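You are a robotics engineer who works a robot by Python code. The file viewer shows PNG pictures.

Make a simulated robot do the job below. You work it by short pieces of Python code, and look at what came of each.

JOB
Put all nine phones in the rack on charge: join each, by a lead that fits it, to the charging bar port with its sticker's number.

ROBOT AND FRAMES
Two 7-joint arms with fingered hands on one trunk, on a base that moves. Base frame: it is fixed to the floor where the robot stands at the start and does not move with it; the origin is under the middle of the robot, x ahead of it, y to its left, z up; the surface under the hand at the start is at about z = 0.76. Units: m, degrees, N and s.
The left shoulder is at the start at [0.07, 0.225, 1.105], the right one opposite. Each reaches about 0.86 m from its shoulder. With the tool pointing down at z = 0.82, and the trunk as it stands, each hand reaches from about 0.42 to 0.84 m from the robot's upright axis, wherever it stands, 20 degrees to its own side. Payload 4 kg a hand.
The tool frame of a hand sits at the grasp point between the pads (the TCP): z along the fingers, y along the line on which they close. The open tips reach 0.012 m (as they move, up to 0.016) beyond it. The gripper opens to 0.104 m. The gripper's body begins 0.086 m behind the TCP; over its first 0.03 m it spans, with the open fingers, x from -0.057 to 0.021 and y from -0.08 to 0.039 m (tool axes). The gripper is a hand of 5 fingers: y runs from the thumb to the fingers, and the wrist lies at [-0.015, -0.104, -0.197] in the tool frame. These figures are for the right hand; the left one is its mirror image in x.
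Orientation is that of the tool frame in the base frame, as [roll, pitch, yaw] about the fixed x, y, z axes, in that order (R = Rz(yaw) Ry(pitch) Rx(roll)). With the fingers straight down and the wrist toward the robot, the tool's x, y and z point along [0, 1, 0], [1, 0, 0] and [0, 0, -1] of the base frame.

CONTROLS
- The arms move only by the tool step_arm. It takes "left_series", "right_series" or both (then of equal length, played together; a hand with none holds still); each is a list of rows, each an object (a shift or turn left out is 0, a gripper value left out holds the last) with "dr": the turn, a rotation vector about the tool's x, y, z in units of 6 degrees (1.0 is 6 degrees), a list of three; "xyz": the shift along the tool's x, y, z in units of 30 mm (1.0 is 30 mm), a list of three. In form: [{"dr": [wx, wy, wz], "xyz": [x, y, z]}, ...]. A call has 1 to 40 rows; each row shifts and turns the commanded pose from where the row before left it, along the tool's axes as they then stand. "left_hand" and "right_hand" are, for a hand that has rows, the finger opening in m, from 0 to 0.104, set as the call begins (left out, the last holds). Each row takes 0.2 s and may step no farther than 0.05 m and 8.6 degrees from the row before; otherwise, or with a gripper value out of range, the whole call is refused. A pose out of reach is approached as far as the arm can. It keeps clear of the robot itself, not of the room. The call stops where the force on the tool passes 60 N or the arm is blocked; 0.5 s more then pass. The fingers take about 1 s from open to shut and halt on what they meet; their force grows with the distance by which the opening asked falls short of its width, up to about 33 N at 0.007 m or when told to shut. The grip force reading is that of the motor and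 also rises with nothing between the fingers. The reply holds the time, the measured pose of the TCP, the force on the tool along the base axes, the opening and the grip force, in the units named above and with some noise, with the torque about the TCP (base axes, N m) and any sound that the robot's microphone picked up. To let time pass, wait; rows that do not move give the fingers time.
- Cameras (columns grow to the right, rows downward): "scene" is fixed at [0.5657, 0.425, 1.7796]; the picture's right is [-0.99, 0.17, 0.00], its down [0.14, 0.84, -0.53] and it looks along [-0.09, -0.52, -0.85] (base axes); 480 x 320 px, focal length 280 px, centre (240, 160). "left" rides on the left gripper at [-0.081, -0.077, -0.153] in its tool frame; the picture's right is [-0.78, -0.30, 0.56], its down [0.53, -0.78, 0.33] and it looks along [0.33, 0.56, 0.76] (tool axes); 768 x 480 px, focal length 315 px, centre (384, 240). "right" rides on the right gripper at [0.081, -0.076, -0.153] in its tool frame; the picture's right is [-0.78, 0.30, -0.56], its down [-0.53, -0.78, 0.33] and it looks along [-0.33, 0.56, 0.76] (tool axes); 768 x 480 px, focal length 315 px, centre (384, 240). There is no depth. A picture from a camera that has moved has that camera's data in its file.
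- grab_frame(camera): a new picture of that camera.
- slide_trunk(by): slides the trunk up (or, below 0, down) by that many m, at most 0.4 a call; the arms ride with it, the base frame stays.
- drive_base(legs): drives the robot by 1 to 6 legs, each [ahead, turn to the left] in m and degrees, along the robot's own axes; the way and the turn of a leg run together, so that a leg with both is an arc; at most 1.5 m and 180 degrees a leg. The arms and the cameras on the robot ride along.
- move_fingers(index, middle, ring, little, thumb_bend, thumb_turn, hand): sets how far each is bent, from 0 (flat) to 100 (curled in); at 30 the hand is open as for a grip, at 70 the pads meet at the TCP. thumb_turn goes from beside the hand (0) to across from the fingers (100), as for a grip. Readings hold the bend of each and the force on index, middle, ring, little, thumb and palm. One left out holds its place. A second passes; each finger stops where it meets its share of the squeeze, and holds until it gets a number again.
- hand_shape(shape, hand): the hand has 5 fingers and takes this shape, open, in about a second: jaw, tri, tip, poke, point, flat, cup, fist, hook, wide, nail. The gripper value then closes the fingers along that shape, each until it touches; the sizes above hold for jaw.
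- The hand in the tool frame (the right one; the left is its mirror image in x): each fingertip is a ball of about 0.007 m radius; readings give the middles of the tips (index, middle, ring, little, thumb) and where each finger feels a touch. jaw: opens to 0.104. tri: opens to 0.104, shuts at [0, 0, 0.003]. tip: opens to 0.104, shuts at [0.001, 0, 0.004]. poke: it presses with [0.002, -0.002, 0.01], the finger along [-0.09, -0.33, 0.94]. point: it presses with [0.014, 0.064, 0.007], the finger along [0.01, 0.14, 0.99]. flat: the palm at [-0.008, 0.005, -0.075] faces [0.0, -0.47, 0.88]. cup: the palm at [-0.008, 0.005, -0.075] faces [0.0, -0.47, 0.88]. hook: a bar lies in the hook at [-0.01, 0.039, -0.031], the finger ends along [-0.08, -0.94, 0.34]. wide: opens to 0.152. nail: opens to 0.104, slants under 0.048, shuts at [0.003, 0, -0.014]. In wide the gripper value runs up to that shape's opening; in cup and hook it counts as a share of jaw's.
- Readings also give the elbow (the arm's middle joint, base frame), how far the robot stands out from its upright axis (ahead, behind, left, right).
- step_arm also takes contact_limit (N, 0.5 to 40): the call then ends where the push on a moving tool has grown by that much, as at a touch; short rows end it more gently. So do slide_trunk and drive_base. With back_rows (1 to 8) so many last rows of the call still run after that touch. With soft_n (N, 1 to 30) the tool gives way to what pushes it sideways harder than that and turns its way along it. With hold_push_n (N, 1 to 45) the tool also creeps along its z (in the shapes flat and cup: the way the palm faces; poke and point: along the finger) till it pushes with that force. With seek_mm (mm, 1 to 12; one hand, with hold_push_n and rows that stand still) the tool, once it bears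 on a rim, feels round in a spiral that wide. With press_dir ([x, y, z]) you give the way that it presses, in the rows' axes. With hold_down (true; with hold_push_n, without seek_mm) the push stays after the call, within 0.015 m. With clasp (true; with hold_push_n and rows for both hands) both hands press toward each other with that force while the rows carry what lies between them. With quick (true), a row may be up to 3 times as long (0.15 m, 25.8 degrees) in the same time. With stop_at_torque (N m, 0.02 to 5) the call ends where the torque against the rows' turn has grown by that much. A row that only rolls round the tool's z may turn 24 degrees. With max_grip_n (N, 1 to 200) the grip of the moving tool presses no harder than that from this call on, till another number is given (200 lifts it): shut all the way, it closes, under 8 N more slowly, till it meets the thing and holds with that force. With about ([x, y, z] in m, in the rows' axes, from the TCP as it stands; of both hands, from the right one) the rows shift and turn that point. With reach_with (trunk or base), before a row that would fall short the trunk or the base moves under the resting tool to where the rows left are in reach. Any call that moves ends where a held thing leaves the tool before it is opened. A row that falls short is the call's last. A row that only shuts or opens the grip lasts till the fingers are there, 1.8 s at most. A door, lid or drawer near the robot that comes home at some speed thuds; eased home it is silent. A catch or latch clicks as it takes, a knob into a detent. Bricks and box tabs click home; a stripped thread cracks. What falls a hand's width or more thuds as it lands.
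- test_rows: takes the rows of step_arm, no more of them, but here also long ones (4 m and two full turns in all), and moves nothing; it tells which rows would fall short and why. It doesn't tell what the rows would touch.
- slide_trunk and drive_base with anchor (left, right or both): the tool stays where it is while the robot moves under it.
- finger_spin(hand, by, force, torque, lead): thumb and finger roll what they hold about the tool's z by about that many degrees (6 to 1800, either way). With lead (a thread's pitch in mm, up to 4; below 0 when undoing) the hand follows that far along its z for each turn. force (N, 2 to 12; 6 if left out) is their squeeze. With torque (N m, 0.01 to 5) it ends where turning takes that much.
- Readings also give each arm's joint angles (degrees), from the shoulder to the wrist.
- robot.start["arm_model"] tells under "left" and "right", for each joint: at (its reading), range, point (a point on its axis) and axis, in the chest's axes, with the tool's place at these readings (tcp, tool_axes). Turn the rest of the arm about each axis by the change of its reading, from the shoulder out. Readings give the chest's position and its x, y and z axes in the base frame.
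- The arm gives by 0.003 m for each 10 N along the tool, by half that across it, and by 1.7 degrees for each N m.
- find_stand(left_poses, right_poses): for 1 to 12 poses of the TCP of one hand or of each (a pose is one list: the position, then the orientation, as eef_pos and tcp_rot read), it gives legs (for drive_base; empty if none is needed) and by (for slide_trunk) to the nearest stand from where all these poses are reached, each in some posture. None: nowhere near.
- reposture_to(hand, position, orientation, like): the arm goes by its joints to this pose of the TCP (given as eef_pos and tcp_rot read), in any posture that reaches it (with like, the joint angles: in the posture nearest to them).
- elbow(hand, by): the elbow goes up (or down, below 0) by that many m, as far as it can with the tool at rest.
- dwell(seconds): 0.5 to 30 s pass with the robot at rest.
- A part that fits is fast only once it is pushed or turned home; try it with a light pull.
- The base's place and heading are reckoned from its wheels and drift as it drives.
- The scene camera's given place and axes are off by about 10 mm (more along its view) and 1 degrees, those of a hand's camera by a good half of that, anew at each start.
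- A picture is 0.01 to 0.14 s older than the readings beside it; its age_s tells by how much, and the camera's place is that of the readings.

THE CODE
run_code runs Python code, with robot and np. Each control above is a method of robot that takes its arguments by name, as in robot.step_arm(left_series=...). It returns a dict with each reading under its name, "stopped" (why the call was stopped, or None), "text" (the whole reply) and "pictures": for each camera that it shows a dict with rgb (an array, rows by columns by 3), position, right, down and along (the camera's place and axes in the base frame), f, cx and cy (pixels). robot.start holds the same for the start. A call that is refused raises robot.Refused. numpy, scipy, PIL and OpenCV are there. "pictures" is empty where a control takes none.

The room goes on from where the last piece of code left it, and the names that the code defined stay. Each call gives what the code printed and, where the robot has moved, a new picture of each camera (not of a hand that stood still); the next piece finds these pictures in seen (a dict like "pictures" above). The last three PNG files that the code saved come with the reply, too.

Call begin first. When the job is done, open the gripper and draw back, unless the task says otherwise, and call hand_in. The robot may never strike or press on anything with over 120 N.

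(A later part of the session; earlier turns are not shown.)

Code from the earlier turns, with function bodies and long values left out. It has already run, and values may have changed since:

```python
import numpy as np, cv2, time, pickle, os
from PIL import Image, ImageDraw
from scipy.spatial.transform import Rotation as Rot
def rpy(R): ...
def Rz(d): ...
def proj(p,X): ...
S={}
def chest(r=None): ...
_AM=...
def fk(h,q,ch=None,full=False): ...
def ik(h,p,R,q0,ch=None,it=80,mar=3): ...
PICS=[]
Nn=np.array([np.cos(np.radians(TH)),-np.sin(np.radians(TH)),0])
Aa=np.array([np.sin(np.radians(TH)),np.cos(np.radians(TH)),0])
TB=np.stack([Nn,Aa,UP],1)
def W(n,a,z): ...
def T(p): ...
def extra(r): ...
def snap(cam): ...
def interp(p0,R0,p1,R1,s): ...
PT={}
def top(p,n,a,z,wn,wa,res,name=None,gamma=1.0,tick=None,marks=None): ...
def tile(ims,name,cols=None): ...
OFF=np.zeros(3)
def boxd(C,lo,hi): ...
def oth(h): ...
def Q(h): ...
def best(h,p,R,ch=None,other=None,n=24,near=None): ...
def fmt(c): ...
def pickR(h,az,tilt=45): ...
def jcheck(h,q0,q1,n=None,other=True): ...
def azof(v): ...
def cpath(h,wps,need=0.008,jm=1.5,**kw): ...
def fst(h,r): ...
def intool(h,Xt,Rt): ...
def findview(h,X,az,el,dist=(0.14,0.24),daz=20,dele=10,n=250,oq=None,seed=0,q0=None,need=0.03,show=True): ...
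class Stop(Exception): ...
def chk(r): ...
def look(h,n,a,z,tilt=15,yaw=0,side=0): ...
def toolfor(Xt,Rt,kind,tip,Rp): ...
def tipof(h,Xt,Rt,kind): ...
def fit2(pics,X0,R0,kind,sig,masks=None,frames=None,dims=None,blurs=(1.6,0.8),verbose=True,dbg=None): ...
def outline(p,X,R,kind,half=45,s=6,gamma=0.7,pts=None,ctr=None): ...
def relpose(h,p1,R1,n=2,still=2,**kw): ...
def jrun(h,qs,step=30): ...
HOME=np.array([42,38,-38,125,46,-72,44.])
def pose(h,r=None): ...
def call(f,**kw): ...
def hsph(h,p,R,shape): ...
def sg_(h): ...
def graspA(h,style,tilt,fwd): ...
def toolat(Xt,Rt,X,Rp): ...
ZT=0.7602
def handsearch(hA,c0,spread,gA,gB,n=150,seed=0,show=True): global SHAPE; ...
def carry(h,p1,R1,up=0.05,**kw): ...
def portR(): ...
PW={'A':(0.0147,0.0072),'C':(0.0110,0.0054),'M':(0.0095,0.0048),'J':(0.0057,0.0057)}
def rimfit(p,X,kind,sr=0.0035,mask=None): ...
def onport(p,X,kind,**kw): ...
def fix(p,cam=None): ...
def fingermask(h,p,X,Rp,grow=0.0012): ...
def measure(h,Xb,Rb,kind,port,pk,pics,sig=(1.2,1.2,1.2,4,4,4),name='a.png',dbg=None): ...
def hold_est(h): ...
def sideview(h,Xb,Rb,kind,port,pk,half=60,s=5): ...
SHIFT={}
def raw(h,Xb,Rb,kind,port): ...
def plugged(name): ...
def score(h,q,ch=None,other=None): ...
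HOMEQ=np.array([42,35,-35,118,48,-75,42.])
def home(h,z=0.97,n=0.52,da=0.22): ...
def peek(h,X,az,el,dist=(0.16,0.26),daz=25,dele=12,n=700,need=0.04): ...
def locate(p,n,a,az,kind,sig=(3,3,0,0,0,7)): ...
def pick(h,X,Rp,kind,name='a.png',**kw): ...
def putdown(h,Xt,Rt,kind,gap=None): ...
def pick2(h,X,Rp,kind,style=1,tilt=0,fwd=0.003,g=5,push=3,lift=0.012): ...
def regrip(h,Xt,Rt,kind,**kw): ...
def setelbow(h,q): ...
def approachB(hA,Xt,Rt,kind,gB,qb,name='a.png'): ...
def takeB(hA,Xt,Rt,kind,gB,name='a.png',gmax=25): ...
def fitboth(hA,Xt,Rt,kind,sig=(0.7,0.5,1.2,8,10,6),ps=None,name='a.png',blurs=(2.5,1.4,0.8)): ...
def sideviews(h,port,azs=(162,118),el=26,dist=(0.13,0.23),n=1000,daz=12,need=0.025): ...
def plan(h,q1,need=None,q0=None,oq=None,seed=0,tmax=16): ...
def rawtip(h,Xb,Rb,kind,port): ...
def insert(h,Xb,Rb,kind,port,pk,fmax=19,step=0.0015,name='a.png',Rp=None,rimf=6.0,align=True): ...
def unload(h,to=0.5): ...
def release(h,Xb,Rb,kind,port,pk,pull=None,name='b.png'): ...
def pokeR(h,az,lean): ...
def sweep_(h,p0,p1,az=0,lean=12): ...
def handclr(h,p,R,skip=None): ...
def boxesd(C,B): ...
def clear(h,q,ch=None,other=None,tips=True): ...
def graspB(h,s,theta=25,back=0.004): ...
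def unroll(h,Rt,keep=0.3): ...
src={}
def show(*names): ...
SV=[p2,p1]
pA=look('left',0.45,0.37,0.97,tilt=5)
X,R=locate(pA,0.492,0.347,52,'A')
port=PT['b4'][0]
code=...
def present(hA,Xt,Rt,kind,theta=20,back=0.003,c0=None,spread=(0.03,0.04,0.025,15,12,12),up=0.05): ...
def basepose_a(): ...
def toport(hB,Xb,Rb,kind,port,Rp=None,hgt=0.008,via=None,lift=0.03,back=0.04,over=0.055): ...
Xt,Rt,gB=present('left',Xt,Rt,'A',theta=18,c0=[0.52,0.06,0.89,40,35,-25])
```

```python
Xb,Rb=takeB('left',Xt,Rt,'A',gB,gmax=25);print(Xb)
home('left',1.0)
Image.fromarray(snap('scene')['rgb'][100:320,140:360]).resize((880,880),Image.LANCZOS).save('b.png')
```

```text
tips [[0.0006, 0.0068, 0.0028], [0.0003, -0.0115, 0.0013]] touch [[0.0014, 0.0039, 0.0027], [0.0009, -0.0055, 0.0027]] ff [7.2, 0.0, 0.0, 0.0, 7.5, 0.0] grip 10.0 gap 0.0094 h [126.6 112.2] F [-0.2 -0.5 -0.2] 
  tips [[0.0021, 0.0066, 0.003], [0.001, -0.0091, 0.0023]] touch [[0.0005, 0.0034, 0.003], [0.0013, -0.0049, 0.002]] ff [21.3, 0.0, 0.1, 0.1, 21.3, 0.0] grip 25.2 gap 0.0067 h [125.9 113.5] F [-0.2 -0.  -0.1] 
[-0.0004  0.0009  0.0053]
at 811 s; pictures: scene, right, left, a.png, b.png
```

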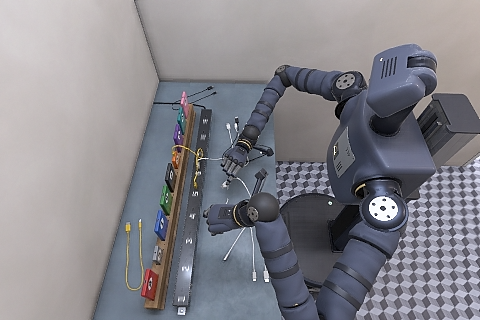

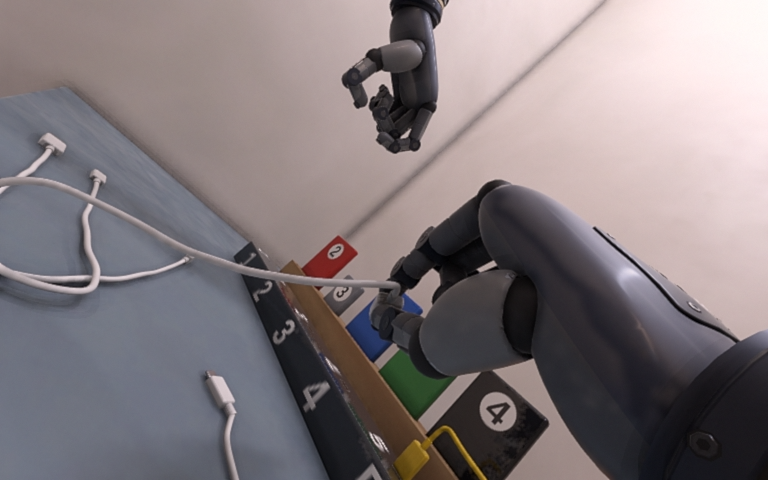

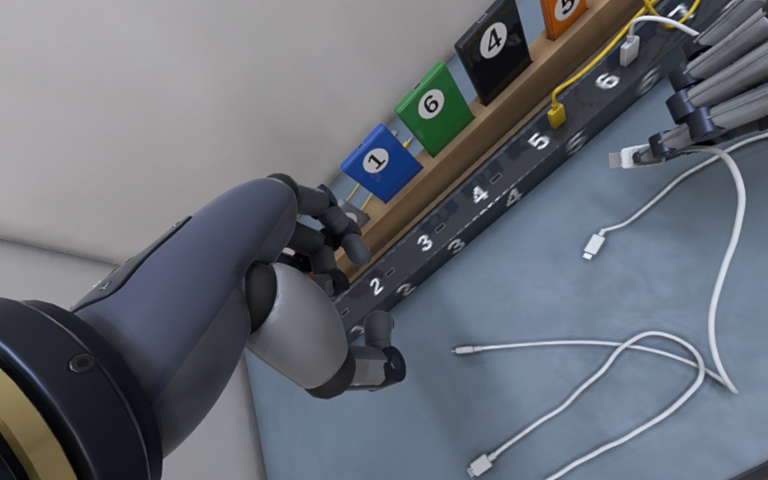

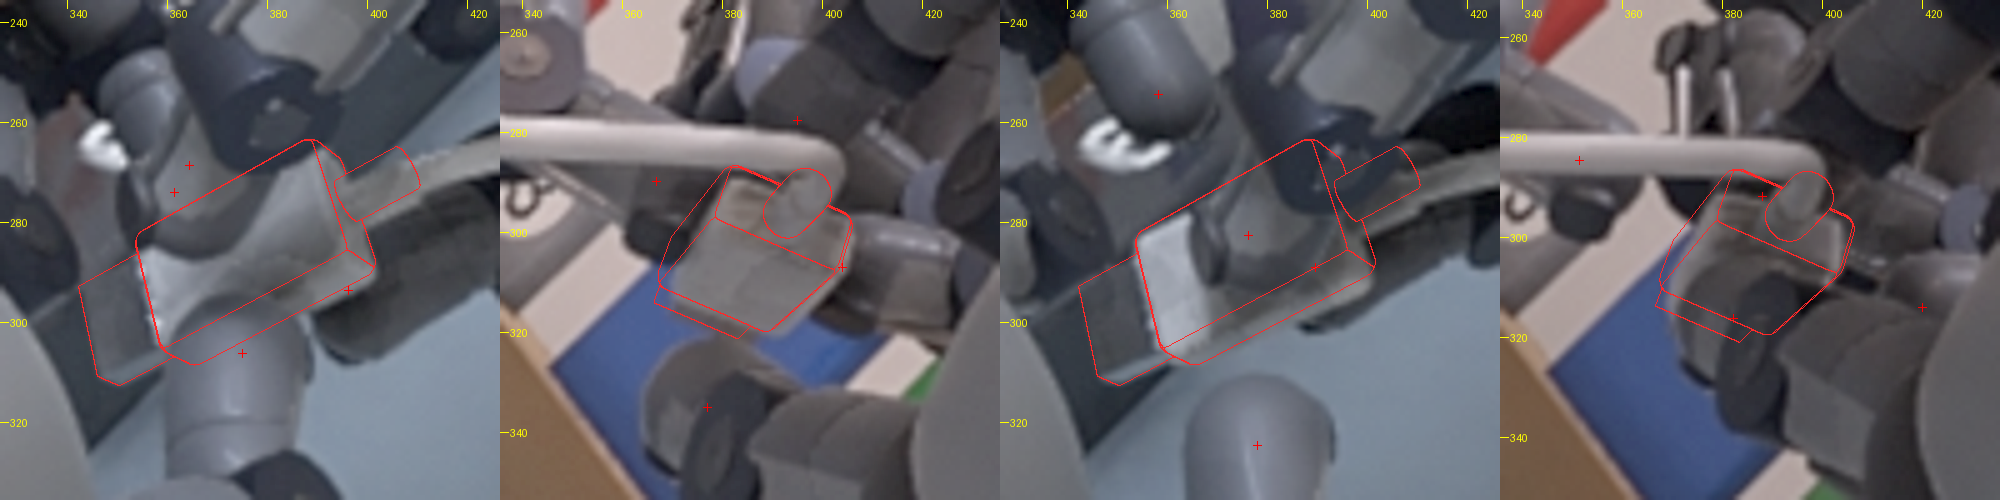

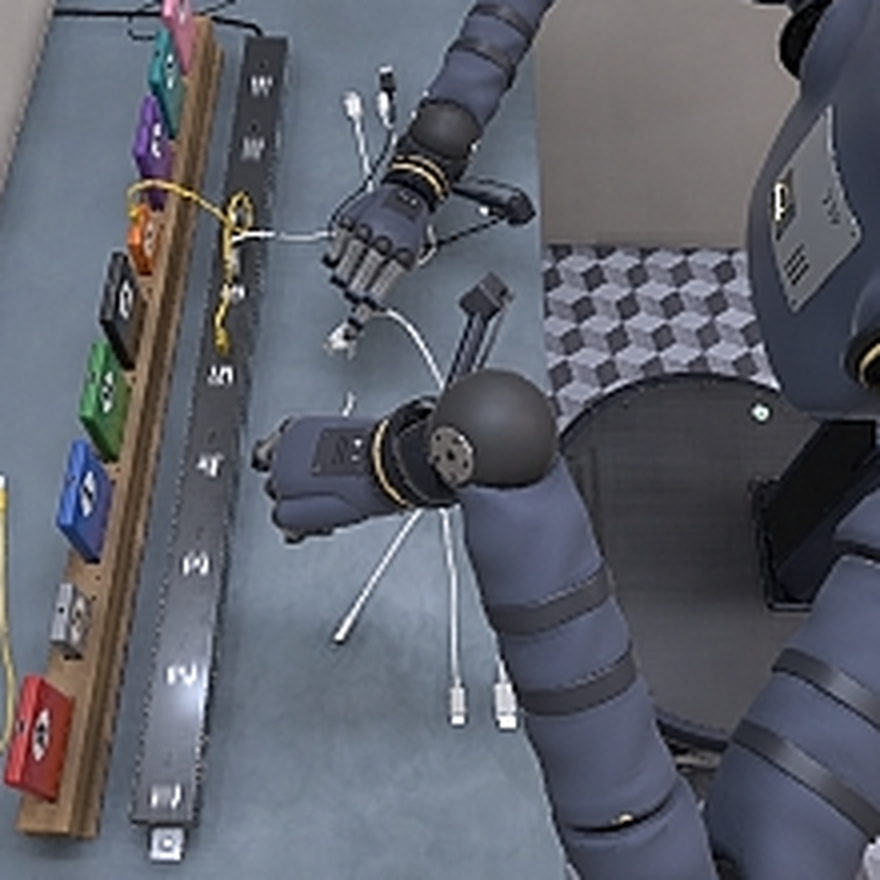

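```python
port=PT['b4'][0]
toport('right',Xb,Rb,'A',port)
SV=sideviews('right',port)
Xb,Rb=measure('right',Xb,Rb,'A',port,'A',SV);SHIFT['right']=onport(SV[-1],port,'A')[1]
```

```text
tips [[0.0019, 0.0058, 0.0031], [0.0009, -0.0102, 0.0023]] touch [[0.001, 0.0029, 0.003], [0.0018, -0.0051, 0.0018]] ff [21.4, 0.0, 0.0, 0.1, 21.3, 0.1] grip 25.1 gap 0.0065 h [71.8 72.2] F [-0.1  0.2 -0.2] 
  > left hand out of reach, approached as far as the arm can: row 1
  posture differs [-65.6 115.1  72.9 110.7 -72.9 -48.2 144.3] [ 48.  39. -15. 111. -19.  -0.  57.] 0.061
  > left hand out of reach, approached as far as the arm can: row 1
  posture differs [-58.6 107.6  80.4 108.8  86.   59.3 -25.6] [ 56.  32.   2. 109. -17.  21.  48.] 0.044
  > left hand out of reach, approached as far as the arm can: row 1
  posture differs [-33.4  92.4  14.9  89.4  55.7  67.9   0.7] [-0. 64. 13. 89. 10. 51. 30.] 0.013
Traceback (most recent call last):
  File "code103", line 3, in <module>
    SV=sideviews('right',port)
Stop: wall
at 845 s; pictures: scene, right, left
```

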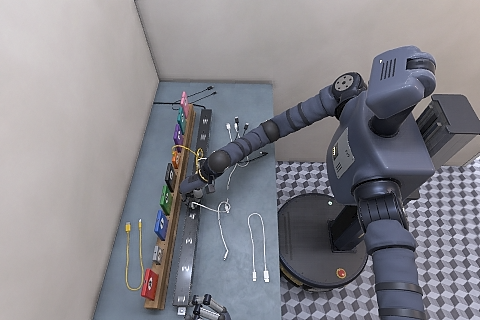

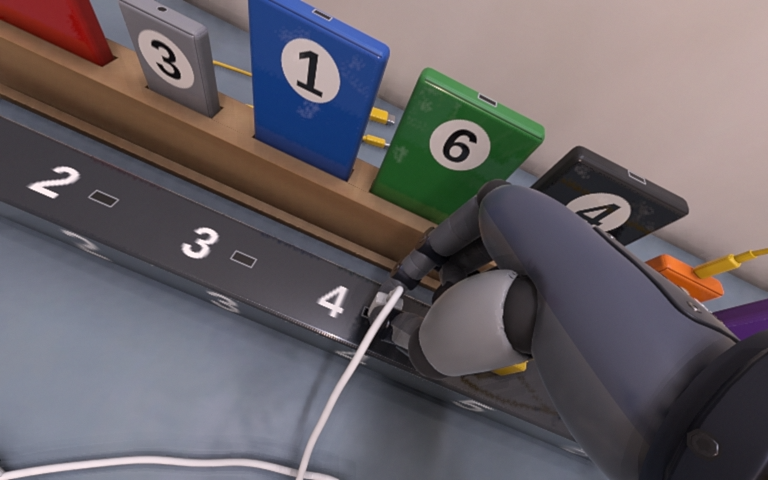

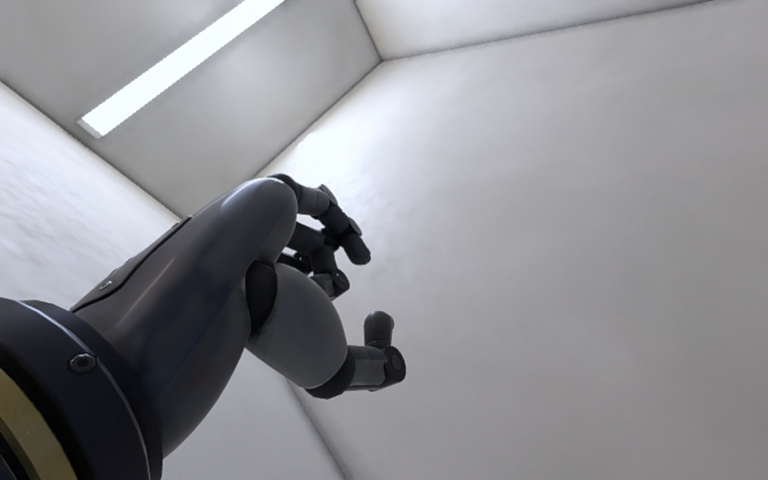

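```python
show('jgo','jcheck','nullopt','call','segok')
r=call(robot.dwell,seconds=0.5)
print(Q('left').round(),fmt(clear('left',Q('left'),other=Q('right'))),T(pose('left')[0]),T(S['left_elbow']),S['left_ft_force'])
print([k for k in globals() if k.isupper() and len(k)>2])
```

```text
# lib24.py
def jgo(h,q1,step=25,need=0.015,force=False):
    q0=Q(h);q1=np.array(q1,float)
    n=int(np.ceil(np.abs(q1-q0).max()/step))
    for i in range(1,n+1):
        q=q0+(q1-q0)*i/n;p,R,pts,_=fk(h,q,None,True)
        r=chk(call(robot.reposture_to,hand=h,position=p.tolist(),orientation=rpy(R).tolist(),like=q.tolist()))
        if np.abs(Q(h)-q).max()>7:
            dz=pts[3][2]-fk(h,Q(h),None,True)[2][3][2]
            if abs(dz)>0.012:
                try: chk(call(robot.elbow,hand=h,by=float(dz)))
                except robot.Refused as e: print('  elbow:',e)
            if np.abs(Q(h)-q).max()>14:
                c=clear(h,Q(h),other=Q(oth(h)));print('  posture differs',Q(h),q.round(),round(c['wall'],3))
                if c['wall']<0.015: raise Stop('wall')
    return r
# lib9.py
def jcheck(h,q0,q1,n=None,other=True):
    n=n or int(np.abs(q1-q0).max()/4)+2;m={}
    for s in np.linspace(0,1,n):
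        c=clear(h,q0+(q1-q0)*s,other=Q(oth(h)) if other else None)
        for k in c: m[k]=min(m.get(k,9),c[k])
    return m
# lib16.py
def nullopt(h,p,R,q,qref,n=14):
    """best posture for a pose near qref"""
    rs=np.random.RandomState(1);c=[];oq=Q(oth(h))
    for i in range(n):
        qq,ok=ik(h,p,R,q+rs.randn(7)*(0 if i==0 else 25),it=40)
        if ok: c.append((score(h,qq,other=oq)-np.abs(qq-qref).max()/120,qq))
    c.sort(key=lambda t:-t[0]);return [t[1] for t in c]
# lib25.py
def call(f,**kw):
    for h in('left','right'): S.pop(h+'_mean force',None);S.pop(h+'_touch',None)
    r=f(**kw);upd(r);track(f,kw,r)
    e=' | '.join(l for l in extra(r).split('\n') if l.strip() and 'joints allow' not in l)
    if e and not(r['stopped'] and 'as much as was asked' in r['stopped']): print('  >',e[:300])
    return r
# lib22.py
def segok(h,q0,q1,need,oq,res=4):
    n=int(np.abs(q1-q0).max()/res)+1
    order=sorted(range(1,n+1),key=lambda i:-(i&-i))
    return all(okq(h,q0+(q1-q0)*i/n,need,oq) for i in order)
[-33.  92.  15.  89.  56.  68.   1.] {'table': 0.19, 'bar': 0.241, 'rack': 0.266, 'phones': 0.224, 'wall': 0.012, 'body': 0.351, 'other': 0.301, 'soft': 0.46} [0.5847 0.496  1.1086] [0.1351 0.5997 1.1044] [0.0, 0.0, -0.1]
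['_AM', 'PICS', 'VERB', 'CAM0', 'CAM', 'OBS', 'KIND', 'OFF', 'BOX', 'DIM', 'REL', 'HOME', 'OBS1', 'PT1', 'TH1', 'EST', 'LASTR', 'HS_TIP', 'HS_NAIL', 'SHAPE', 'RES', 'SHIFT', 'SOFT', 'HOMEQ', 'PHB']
at 845 s; pictures: scene
```

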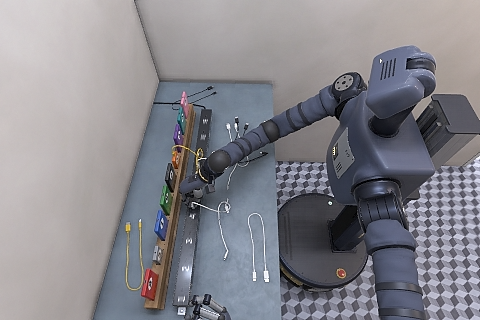

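```python
code='''
def jgo(h,q1,step=25,need=0.015,force=False):
    q0=Q(h);q1=np.array(q1,float)
    n=int(np.ceil(np.abs(q1-q0).max()/step));r=None
    ss=[i/n for i in range(1,n+1)]
    for i,s in enumerate(ss):
        q=q0+(q1-q0)*s
        if i<n-1 and abs(q[5])<7 and abs(q1[5]-q0[5])>1:
            s2=np.clip(s+(np.sign(q[5]+1e-6)*7-q[5])/(q1[5]-q0[5]),s-0.45/n,s+0.45/n);q=q0+(q1-q0)*s2
        p,R,pts,_=fk(h,q,None,True)
        r=chk(call(robot.reposture_to,hand=h,position=p.tolist(),orientation=rpy(R).tolist(),like=q.tolist()))
        if np.abs(Q(h)-q).max()>7:
            e=fk(h,Q(h),None,True)[2][3];dz=pts[3][2]-e[2]
            if np.linalg.norm(e-pts[3])>0.12: raise Stop('posture jumped %s for %s'%(Q(h).round(),q.round()))
            if abs(dz)>0.012:
                try: chk(call(robot.elbow,hand=h,by=float(dz)))
                except robot.Refused as e: print('  elbow:',e)
            if np.abs(Q(h)-q).max()>14:
                c=clear(h,Q(h),other=Q(oth(h)));print('  posture differs',Q(h),q.round(),round(c['wall'],3))
                if c['wall']<0.015 or np.linalg.norm(fk(h,Q(h),None,True)[2][3]-pts[3])>0.08: raise Stop('posture')
    return r
'''
open('lib45.py','w').write(code);exec(code)
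print([np.round(x,0).tolist() for x in _AM['left']['rng']],HOMEQ,HOME)
r=chk(call(robot.elbow,hand='left',by=-0.12));print(Q('left').round(),T(S['left_elbow']),T(pose('left')[0]))
r=chk(call(robot.elbow,hand='left',by=-0.12));print(Q('left').round(),T(S['left_elbow']),T(pose('left')[0]))
```

```text
[[-66.0, 170.0], [-23.0, 147.0], [-147.0, 147.0], [2.0, 144.0], [-164.0, 164.0], [-115.0, 115.0], [-172.0, 172.0]] [ 42.  35. -35. 118.  48. -75.  42.] [ 42.  38. -38. 125.  46. -72.  44.]
  > left hand out of reach, approached as far as the arm can: row 1
[-33.  92.  15.  90.  55.  67.   1.] [0.1326 0.599  1.1002] [0.5847 0.496  1.1089]
  > left hand out of reach, approached as far as the arm can: row 1
[-32.  91.  16.  90.  54.  66.   2.] [0.132  0.6006 1.0934] [0.5846 0.4962 1.1089]
at 847 s; pictures: scene
```

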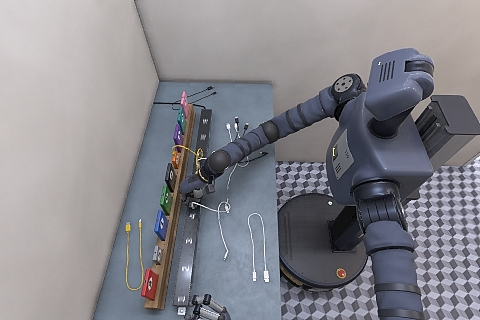

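```python
q0=Q('left');qh=np.array(HOMEQ,float)
for q1 in ([-10,70,5,100,55,45,10],):
    print(fmt(jcheck('left',q0,np.array(q1,float))))
    p,R,pts,_=fk('left',np.array(q1,float),None,True);print(T(p),T(pts[3]))
    r=call(robot.reposture_to,hand='left',position=p.tolist(),orientation=rpy(R).tolist(),like=q1)
    print(Q('left').round(),T(S['left_elbow']),r['stopped'],extra(r))
```

```text
{'table': 0.154, 'bar': 0.229, 'rack': 0.236, 'phones': 0.198, 'wall': 0.012, 'body': 0.334, 'other': 0.269, 'soft': 0.405}
[0.5913 0.482  1.082 ] [0.108  0.5805 0.9814]
[-35.  99.   5. 100.  85.  73.  -2.] [0.1549 0.5961 1.1262] None
at 848 s; pictures: scene, left
```

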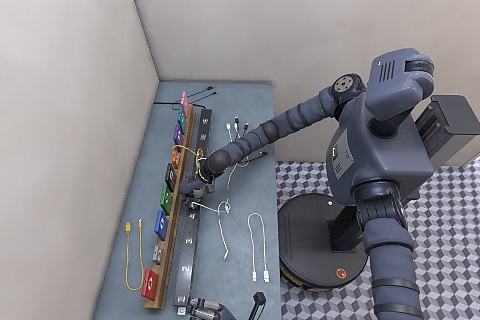

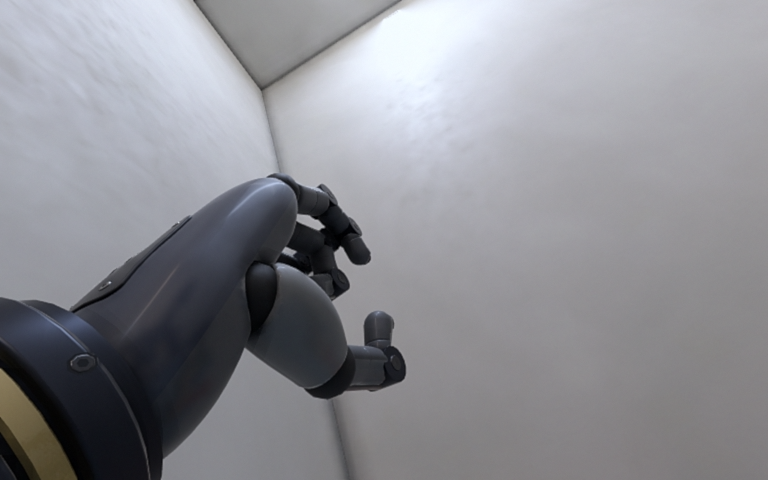

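```python
q0=Q('left')
ph,Rh=W(0.50,0.33,1.04),pickR('left',80,0)
qh,ok=ik('left',ph,Rh,np.array(HOMEQ,float));print(qh.round(),ok)
for s in np.linspace(0,1,7):
    q=q0+(qh-q0)*s;print(q.round(),T(fk('left',q)[0]).round(3),fmt(clear('left',q,other=Q('right'))))
```

```text
[  60.   58.  -21.  124.   73. -106.   36.] True
[-35.  99.   5. 100.  85.  73.  -2.] [0.59  0.482 1.082] {'table': 0.154, 'bar': 0.23, 'rack': 0.237, 'phones': 0.199, 'wall': 0.026, 'body': 0.341, 'other': 0.269, 'soft': 0.404}
[-19.  92.   0. 104.  83.  43.   4.] [0.619 0.465 1.057] {'table': 0.188, 'bar': 0.214, 'rack': 0.216, 'phones': 0.172, 'wall': 0.023, 'body': 0.334, 'other': 0.253, 'soft': 0.402}
[ -3.  85.  -4. 108.  81.  13.  11.] [0.629 0.43  1.03 ] {'table': 0.222, 'bar': 0.203, 'rack': 0.201, 'phones': 0.159, 'wall': 0.024, 'body': 0.321, 'other': 0.231, 'soft': 0.389}
[ 13.  78.  -8. 112.  79. -16.  17.] [0.62  0.385 1.012] {'table': 0.233, 'bar': 0.198, 'rack': 0.202, 'phones': 0.154, 'wall': 0.03, 'body': 0.304, 'other': 0.189, 'soft': 0.347}
[ 28.  72. -13. 116.  77. -46.  23.] [0.592 0.344 1.005] {'table': 0.236, 'bar': 0.212, 'rack': 0.213, 'phones': 0.17, 'wall': 0.041, 'body': 0.281, 'other': 0.144, 'soft': 0.313}
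[ 44.  65. -17. 120.  75. -76.  29.] [0.55  0.323 1.014] {'table': 0.209, 'bar': 0.233, 'rack': 0.239, 'phones': 0.203, 'wall': 0.056, 'body': 0.252, 'other': 0.117, 'soft': 0.297}
[  60.   58.  -21.  124.   73. -106.   36.] [0.5  0.33 1.04] {'table': 0.208, 'bar': 0.273, 'rack': 0.284, 'phones': 0.251, 'wall': 0.076, 'body': 0.217, 'other': 0.131, 'soft': 0.318}
at 848 s; pictures: none, as the robot has not moved
```

```python
qh=np.array([50,48,-26,120,62,-85,38.])
for s in (0.45,0.7,1.0):
    q=q0+(qh-q0)*s;p,R=fk('left',q)
    r=chk(call(robot.reposture_to,hand='left',position=p.tolist(),orientation=rpy(R).tolist(),like=q.tolist()))
    print(q.round(),Q('left').round(),T(S['left_elbow']),fmt(clear('left',Q('left'),other=Q('right'))))
    if np.abs(Q('left')-q).max()>45: break
```

```text
[  3.  76.  -9. 109.  75.   2.  16.] [  4.  77. -10. 109.  77.   3.  15.] [0.1318 0.5894 1.0187] {'table': 0.191, 'bar': 0.158, 'rack': 0.166, 'phones': 0.129, 'wall': 0.032, 'body': 0.309, 'other': 0.203, 'soft': 0.344}
[ 24.  63. -17. 114.  69. -38.  26.] [ 27.  66. -22. 114.  68. -34.  29.] [0.1889 0.5712 0.9765] {'table': 0.187, 'bar': 0.156, 'rack': 0.159, 'phones': 0.122, 'wall': 0.054, 'body': 0.285, 'other': 0.119, 'soft': 0.258}
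[ 50.  48. -26. 120.  62. -85.  38.] [ 61.  58. -43. 120.  67. -74.  44.] [0.2789 0.5427 1.0179] {'table': 0.202, 'bar': 0.199, 'rack': 0.204, 'phones': 0.163, 'wall': 0.079, 'body': 0.253, 'other': 0.031, 'soft': 0.209}
at 854 s; pictures: scene, left
```

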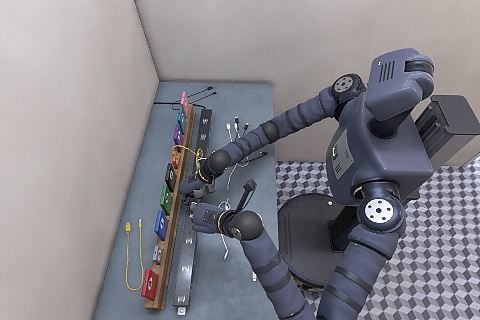

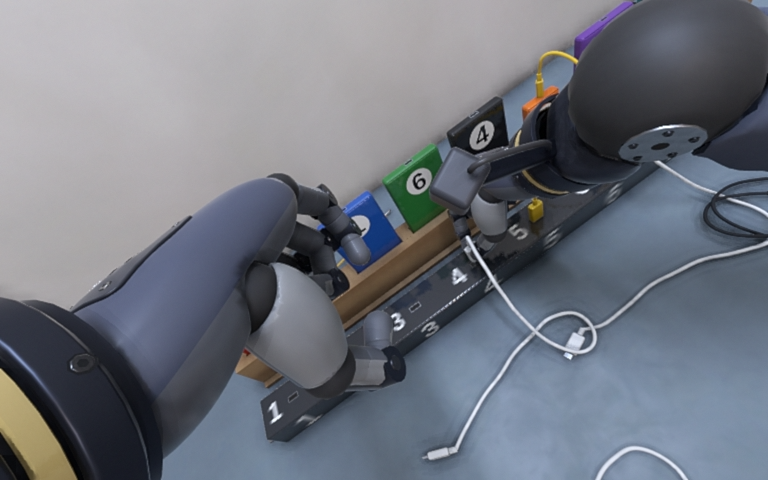

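```python
print([p['q'].round() for p in SV])
print([ (p['id'],p['q'].round().tolist()) for p in PICS[-70:] if p['cam']=='left' and 'q' in p and p['q'][5]>-20])
for az in (162,118):
    v=findview('left',port+[0,0,0.006],az,26,(0.13,0.23),12,9,1000,need=0.025,seed=0)
```

```text
[array([ 78.,  14., -82.,  63.,  15., -27.,  27.]), array([ 68.,  15., -72.,  93.,  -8., -79.,  42.])]
[(118, [46.0, 45.0, -75.0, 112.0, 25.0, 18.0, 20.0]), (121, [35.0, 36.0, -70.0, 101.0, 27.0, 32.0, 15.0]), (123, [35.0, 36.0, -70.0, 101.0, 27.0, 32.0, 15.0]), (127, [18.0, 44.0, -43.0, 123.0, 42.0, -5.0, 16.0])]
30 views
   [ 27.  49. -41. 116. -18. -42.  66.] az 162 el 32 d 0.21 [654. 274.] clr 0.063
   [ 20.  41. -34. 110. -39. -28.  65.] az 162 el 21 d 0.18 [659. 258.] clr 0.056
   [ 42.  50. -61. 119. -14. -66.  52.] az 169 el 22 d 0.19 [591. 104.] clr 0.048
32 views
   [ 28.  48. -33. 100. 126. -66. 134.] az 107 el 20 d 0.21 [613. 102.] clr 0.055
   [ 48.  50. -54.  98. 120. -75. 166.] az 109 el 18 d 0.20 [674. 332.] clr 0.051
   [ 26.  51. -34. 115.  97. -64. 152.] az 119 el 28 d 0.23 [641. 164.] clr 0.053
at 854 s; pictures: none, as the robot has not moved
```

```python
code=src['findview'][1].replace("if not ok: continue\n        c=clear","if not ok or q[5]>-18: continue\n        c=clear")
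assert code!=src['findview'][1]
open('lib46.py','w').write(code);exec(code)
SV=sideviews('right',port)
Xb,Rb=measure('right',Xb,Rb,'A',port,'A',SV);SHIFT['right']=onport(SV[-1],port,'A')[1]
```

```text
Traceback (most recent call last):
  File "code110", line 4, in <module>
    SV=sideviews('right',port)
Stop: posture jumped [ 33.  66. -31. 123. 108. -68. 144.] for [ 20.  37.  -1. 123.  91. -99. 149.]
at 867 s; pictures: scene, left
```

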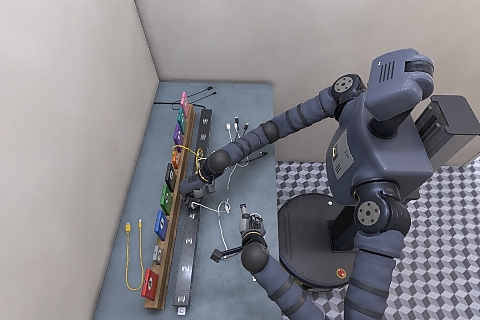

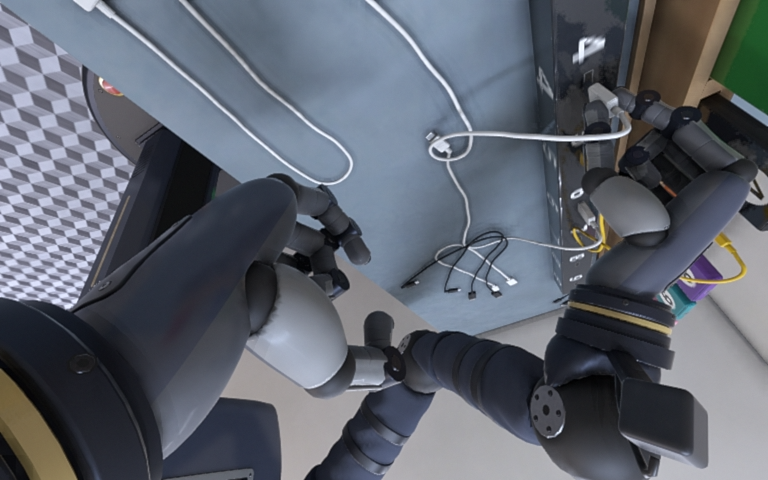

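```python
code=open('lib45.py').read().replace("np.linalg.norm(e-pts[3])>0.12","np.linalg.norm(e-pts[3])>0.2").replace("if c['wall']<0.015 or np.linalg.norm(fk(h,Q(h),None,True)[2][3]-pts[3])>0.08","if min(c['wall'],c['other'])<0.015 or np.linalg.norm(fk(h,Q(h),None,True)[2][3]-pts[3])>0.15")
open('lib47.py','w').write(code);exec(code)
p1=PICS[-1];print(p1['cam'],p1['q'].round())
call(robot.dwell,seconds=0.5);p2=snap('left');SV=[p1,p2]
for p in SV:
    v=fix(p)['position']-port;print(round(azof(v)),np.linalg.norm(v).round(3),np.degrees(np.arcsin(v[2]/np.linalg.norm(v))).round())
Xb,Rb=measure('right',Xb,Rb,'A',port,'A',SV);SHIFT['right']=onport(SV[-1],port,'A')[1]
```

```text
left [ 31.  52. -47. 116. -20. -42.  72.]
162 0.214 33.0
120 0.322 42.0
  rim score 0.67 [ 0.3 -0.5  0.7]
  rim score 0.36 [-0.2 -0.2  0. ]
fit2 A x -1.0(0.1) y -1.0(0.0) z -1.0(0.1) R -9.4(0.3) P -0.8(0.2) Y -2.9(0.1) rms 12.1 
  tip-port mm [-0.92 -2.67  7.63] turn n,a,z deg [-3.4 -0.7  9.3]
at 868 s; pictures: scene, a.png
```

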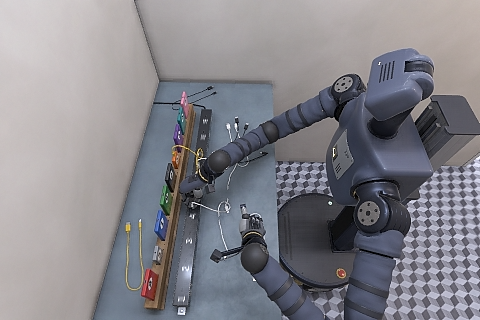

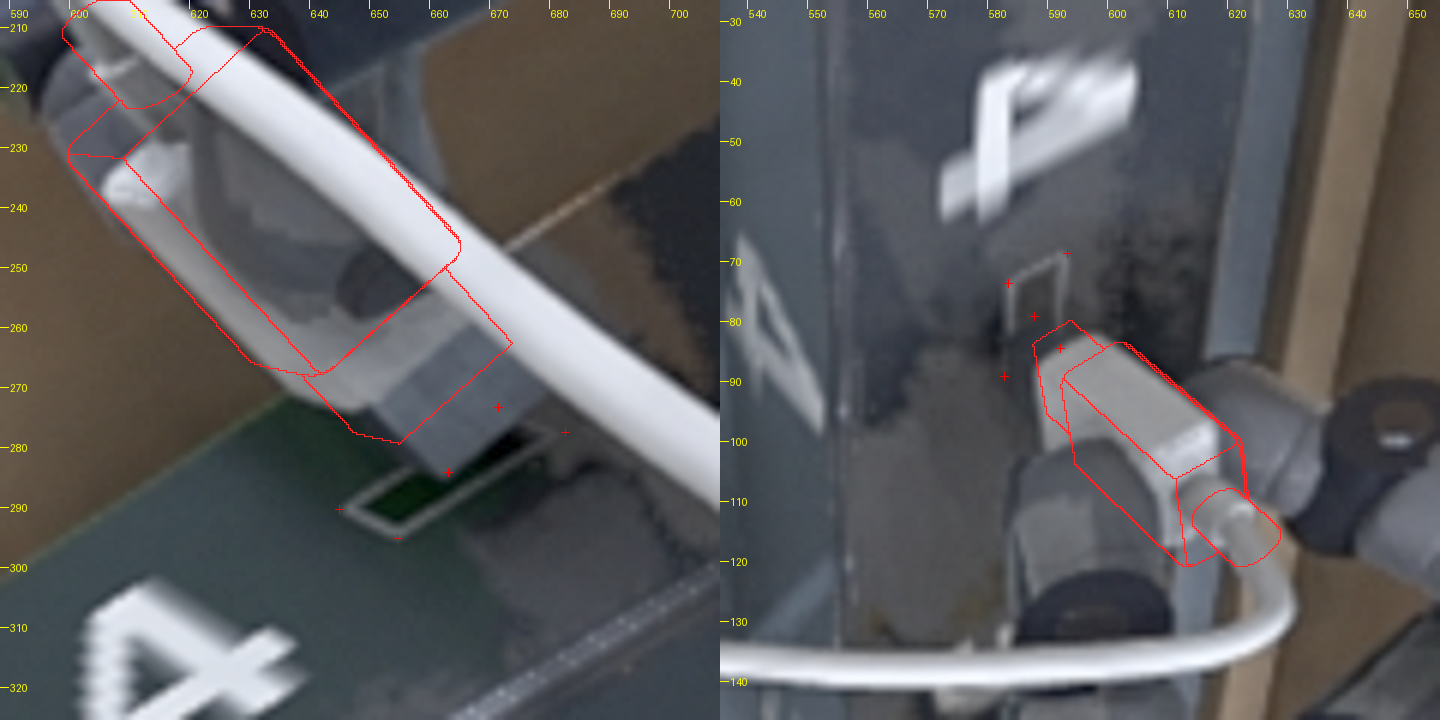

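```python
show('fit2','fingermask')
v=findview('left',port+[0,0,0.006],112,24,(0.13,0.22),12,8,1500,need=0.025,seed=1)
```

```text
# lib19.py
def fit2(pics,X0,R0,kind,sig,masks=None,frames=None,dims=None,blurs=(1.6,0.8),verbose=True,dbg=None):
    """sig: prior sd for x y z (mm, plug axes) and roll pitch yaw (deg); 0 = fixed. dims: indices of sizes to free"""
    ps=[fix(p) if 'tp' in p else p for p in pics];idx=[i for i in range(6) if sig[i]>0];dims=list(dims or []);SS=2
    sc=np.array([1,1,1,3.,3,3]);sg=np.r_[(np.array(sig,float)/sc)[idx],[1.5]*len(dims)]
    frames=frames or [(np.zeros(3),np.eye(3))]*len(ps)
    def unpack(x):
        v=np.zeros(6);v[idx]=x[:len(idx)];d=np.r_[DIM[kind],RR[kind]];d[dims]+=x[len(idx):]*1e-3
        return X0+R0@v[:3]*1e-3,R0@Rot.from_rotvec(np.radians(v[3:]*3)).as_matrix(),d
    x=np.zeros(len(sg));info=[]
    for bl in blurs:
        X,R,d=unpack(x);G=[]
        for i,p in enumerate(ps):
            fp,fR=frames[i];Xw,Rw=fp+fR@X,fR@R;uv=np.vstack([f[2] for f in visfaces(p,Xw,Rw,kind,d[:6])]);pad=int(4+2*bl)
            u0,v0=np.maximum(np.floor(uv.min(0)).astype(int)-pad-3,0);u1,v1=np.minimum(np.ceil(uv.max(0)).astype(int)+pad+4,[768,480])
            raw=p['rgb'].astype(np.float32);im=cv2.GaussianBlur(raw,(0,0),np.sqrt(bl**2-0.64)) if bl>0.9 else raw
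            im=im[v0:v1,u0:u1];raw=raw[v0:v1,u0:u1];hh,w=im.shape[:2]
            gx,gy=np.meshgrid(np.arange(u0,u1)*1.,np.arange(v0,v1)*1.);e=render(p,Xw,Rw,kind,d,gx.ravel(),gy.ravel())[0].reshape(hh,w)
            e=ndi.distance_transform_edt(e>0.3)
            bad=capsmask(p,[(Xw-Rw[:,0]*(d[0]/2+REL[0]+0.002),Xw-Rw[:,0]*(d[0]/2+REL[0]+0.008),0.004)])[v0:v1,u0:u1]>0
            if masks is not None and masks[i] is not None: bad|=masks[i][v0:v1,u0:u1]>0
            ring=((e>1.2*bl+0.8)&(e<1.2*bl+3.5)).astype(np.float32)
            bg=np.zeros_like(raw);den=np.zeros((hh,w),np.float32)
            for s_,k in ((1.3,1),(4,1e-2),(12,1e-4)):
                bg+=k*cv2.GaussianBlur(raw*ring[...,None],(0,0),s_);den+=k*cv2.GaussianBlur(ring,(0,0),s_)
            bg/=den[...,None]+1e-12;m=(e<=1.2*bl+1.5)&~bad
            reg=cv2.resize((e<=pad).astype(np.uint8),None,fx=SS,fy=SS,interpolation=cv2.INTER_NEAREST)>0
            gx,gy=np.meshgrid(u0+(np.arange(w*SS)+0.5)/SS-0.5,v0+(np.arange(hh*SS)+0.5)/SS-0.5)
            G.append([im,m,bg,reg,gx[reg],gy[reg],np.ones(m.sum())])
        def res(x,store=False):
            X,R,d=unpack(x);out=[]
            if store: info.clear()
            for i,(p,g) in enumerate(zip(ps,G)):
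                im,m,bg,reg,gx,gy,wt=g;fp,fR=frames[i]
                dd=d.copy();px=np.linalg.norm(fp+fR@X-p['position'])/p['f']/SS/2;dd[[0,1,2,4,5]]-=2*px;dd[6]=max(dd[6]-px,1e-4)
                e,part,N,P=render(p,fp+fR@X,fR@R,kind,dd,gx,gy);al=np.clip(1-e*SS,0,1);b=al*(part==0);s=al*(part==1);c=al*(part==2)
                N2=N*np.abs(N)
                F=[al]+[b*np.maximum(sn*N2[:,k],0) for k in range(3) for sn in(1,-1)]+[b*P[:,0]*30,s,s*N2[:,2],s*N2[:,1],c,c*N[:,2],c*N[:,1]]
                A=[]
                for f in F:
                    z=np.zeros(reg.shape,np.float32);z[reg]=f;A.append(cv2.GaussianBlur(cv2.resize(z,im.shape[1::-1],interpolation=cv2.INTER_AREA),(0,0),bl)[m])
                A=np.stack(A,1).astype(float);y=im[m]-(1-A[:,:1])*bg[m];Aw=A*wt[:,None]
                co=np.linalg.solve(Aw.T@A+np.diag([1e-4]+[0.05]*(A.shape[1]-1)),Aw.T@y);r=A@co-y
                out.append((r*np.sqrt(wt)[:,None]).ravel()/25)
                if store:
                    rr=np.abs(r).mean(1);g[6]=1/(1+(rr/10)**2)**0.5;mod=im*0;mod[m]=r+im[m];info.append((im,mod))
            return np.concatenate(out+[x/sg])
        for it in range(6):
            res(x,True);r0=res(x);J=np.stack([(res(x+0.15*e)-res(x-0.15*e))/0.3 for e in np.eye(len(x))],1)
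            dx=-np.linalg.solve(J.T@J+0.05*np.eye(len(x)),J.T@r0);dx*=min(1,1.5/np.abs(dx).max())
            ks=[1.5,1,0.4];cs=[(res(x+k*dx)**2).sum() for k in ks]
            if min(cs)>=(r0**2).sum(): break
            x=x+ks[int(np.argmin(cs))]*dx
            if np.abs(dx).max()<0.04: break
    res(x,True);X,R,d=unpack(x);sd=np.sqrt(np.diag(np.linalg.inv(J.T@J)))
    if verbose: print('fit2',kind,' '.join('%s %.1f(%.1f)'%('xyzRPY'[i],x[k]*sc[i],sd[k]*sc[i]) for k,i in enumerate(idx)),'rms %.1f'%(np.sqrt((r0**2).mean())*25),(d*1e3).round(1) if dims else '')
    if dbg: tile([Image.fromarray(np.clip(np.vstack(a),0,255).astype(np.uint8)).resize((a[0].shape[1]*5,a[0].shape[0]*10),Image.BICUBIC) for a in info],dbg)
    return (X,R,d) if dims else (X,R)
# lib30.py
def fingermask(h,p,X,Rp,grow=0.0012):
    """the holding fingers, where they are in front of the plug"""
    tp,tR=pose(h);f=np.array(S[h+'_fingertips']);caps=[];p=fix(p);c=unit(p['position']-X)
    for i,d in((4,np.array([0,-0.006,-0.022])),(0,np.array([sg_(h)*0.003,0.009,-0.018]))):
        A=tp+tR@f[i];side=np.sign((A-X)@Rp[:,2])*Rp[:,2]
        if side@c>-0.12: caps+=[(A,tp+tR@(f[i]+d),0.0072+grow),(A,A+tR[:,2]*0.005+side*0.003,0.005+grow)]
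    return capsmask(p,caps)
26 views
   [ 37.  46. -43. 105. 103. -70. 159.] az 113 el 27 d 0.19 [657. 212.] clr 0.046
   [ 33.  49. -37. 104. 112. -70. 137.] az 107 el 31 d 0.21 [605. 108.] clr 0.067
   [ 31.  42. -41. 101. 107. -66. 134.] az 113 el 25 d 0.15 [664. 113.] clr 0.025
at 868 s; pictures: none, as the robot has not moved
```

```python
code=src['fit2'][1].replace("    res(x,True);X,R,d=unpack(x);sd=","    RMS[0]=np.sqrt((r0**2).mean())*25\n    res(x,True);X,R,d=unpack(x);sd=")+'''
RMS=[0]
def linemask(segs,w=9):
    m=np.zeros((480,768),np.uint8)
    for s in segs or []: cv2.polylines(m,[np.array(s,np.int32)],False,1,w)
    return m
def measure(h,Xb,Rb,kind,port,pk,pics,sig=(1.5,1.2,1.5,4,4,5),name='a.png',dbg=None,xm=None,starts=((0,0,0),),Rp=None,blurs=(3,1.5,0.8),half=60):
    Xw,Rw=intool(h,Xb,Rb);qs=[];Rp=portR() if Rp is None else Rp
    for p in pics:
        q,sh,s=onport(p,port,pk);qs.append(q);print('  rim score %.2f'%s,(T(sh)*1e3).round(1))
    ms=[(fingermask(h,q,Xw,Rw)>0)|(linemask(xm[i] if xm else None)>0) for i,q in enumerate(qs)];out=[]
    for s in starts:
        R0=Rw@Rz(s[2]);X,R=fit2(qs,Xw+Rw@np.array([s[0],s[1],0])*1e-3,R0,kind,sig,masks=ms,blurs=blurs,dbg=dbg);out.append((RMS[0],X,R))
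    _,X,R=min(out,key=lambda o:o[0])
    tp,tR=pose(h);X1,R1=tR.T@(X-tp),tR.T@R
    print('  tip-port mm',(T(tipof(h,X1,R1,kind)-port)*1e3).round(2),'turn n,a,z deg',np.degrees(T(Rot.from_matrix(R@Rp.T).as_rotvec())).round(1),'Xb',X1)
    w,hh=PW[pk];cs=[port+i*w/2*Aa+j*hh/2*Nn for i in(-1,1) for j in(-1,1)]+[port]
    ims=[outline(q,X,R,kind,half,360//half,pts=cs,ctr=proj(q,port+[0,0,0.012])) for q in qs]
    if name: tile(ims,name)
    SHIFT[h]=sh
    return X1,R1
'''
open('lib48.py','w').write(code);exec(code)
jrun('left',plan('left',v[0],need={'table':0.03,'bar':0.03,'rack':0.03,'phones':0.03,'other':0.03}));p2=snap('left');SV=[p1,p2]
Xb0,Rb0=intool('left',Xt,Rt)  # unused
Xb1,Rb1=measure('right',Xb,Rb,'A',port,'A',SV,xm=[[[(606,207),(650,237),(712,283)]],None],starts=((4,-1,0),(4,-3,0),(2,-2,-5)))
```

```text
rim score 0.67 [ 0.3 -0.5  0.7]
  rim score 0.55 [-0.8  0.1 -0.7]
fit2 A x -0.3(0.0) y 1.3(0.0) z -1.3(0.0) R 2.2(0.2) P 1.6(0.1) Y -3.5(0.1) rms 8.4 
fit2 A x -0.2(0.0) y 3.2(0.0) z -1.3(0.0) R 2.3(0.2) P 1.7(0.1) Y -3.2(0.1) rms 8.4 
fit2 A x 0.8(0.0) y 2.0(0.0) z -1.2(0.0) R 2.0(0.2) P 3.7(0.1) Y 9.4(0.1) rms 10.6 
  tip-port mm [-2.63 -4.18  3.93] turn n,a,z deg [-6.7  0.7  6.9] Xb [-0.0024 -0.0014  0.0076]
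at 869 s; pictures: scene, left, a.png
```

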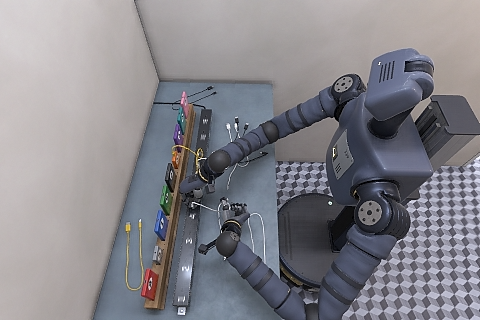

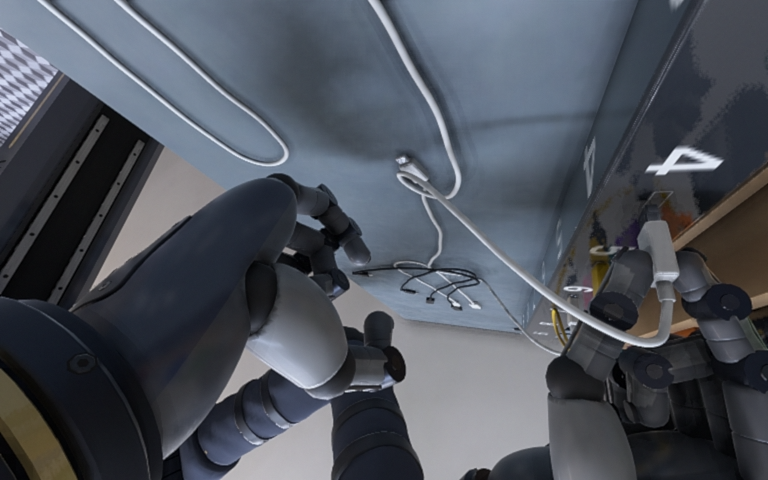

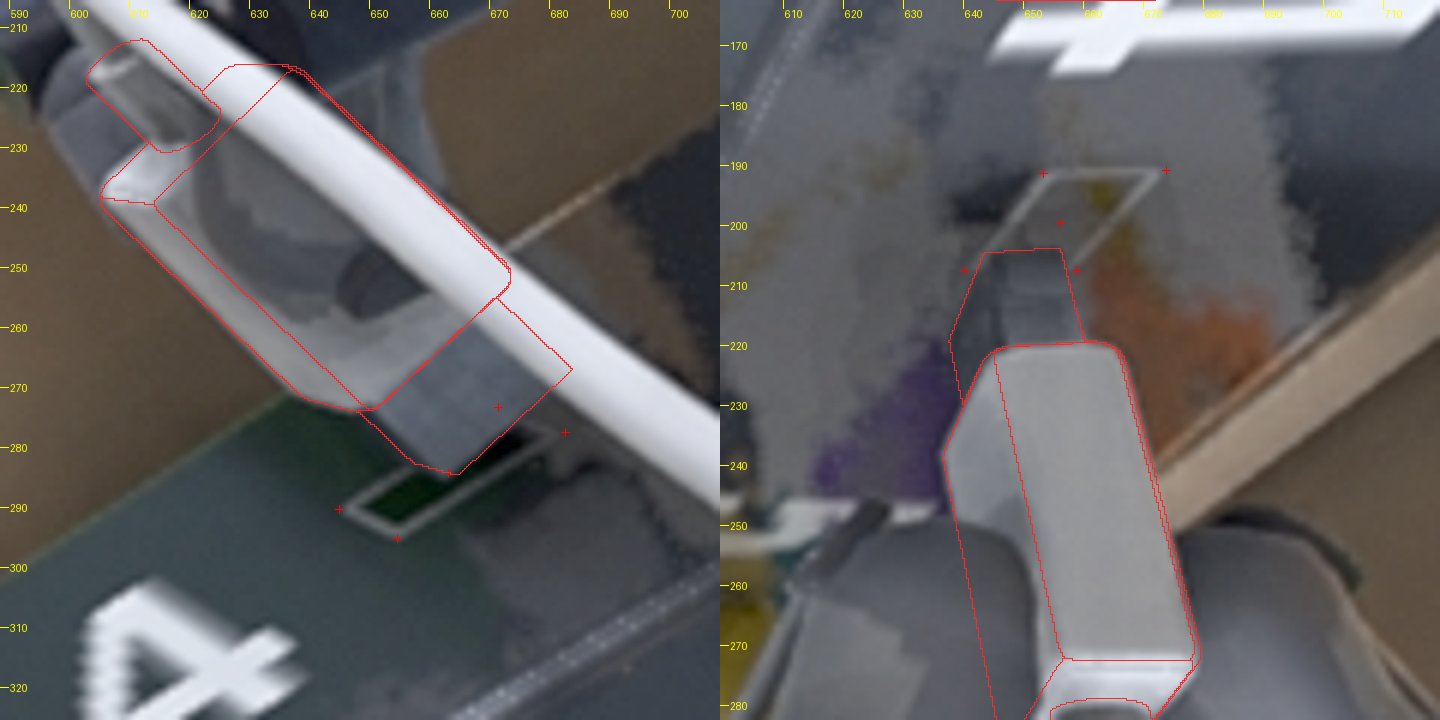

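```python
Xb,Rb=Xb1,Rb1
hold_est('right');r=chk(relpose('right',*toolfor(Xb,Rb,'A',port+[0,0,0.003],portR()),n=5,still=3));fst('right',r)
p2=snap('left')
v=findview('left',port+[0,0,0.006],150,24,(0.13,0.22),8,8,1500,need=0.025,seed=1)
jrun('left',plan('left',v[0],need={'table':0.03,'bar':0.03,'rack':0.03,'phones':0.03,'other':0.03}));p1=snap('left');SV=[p2,p1]
Xb1,Rb1=measure('right',Xb,Rb,'A',port,'A',SV,sig=(0.8,0.8,0.8,3,3,3),blurs=(1.6,0.8))
```

```text
tips [[0.0019, 0.0058, 0.0031], [0.002, -0.0103, 0.0027]] touch [[0.0016, 0.0027, 0.0032], [0.0008, -0.005, 0.0023]] ff [21.7, 0.0, 0.0, 0.0, 21.7, 0.0] grip 24.6 gap 0.0058 h [71.1 71.4] F [-0.2  0.  -0.4] 
3 views
   [  1.   3. -15. 127.  34. -78. 164.] az 149 el 25 d 0.22 [620. 154.] clr 0.034
  rim score 0.54 [-0.8  0.  -0.6]
  rim score 0.43 [-0.5 -0.4 -0.5]
fit2 A x -0.4(0.0) y -0.8(0.0) z 0.6(0.0) R 1.9(0.2) P 0.4(0.1) Y 1.0(0.1) rms 8.0 
  tip-port mm [ 0.56 -0.23  3.2 ] turn n,a,z deg [ 1.   0.4 -2.1] Xb [-0.0029 -0.0007  0.0069]
at 876 s; pictures: scene, right, left, a.png
```

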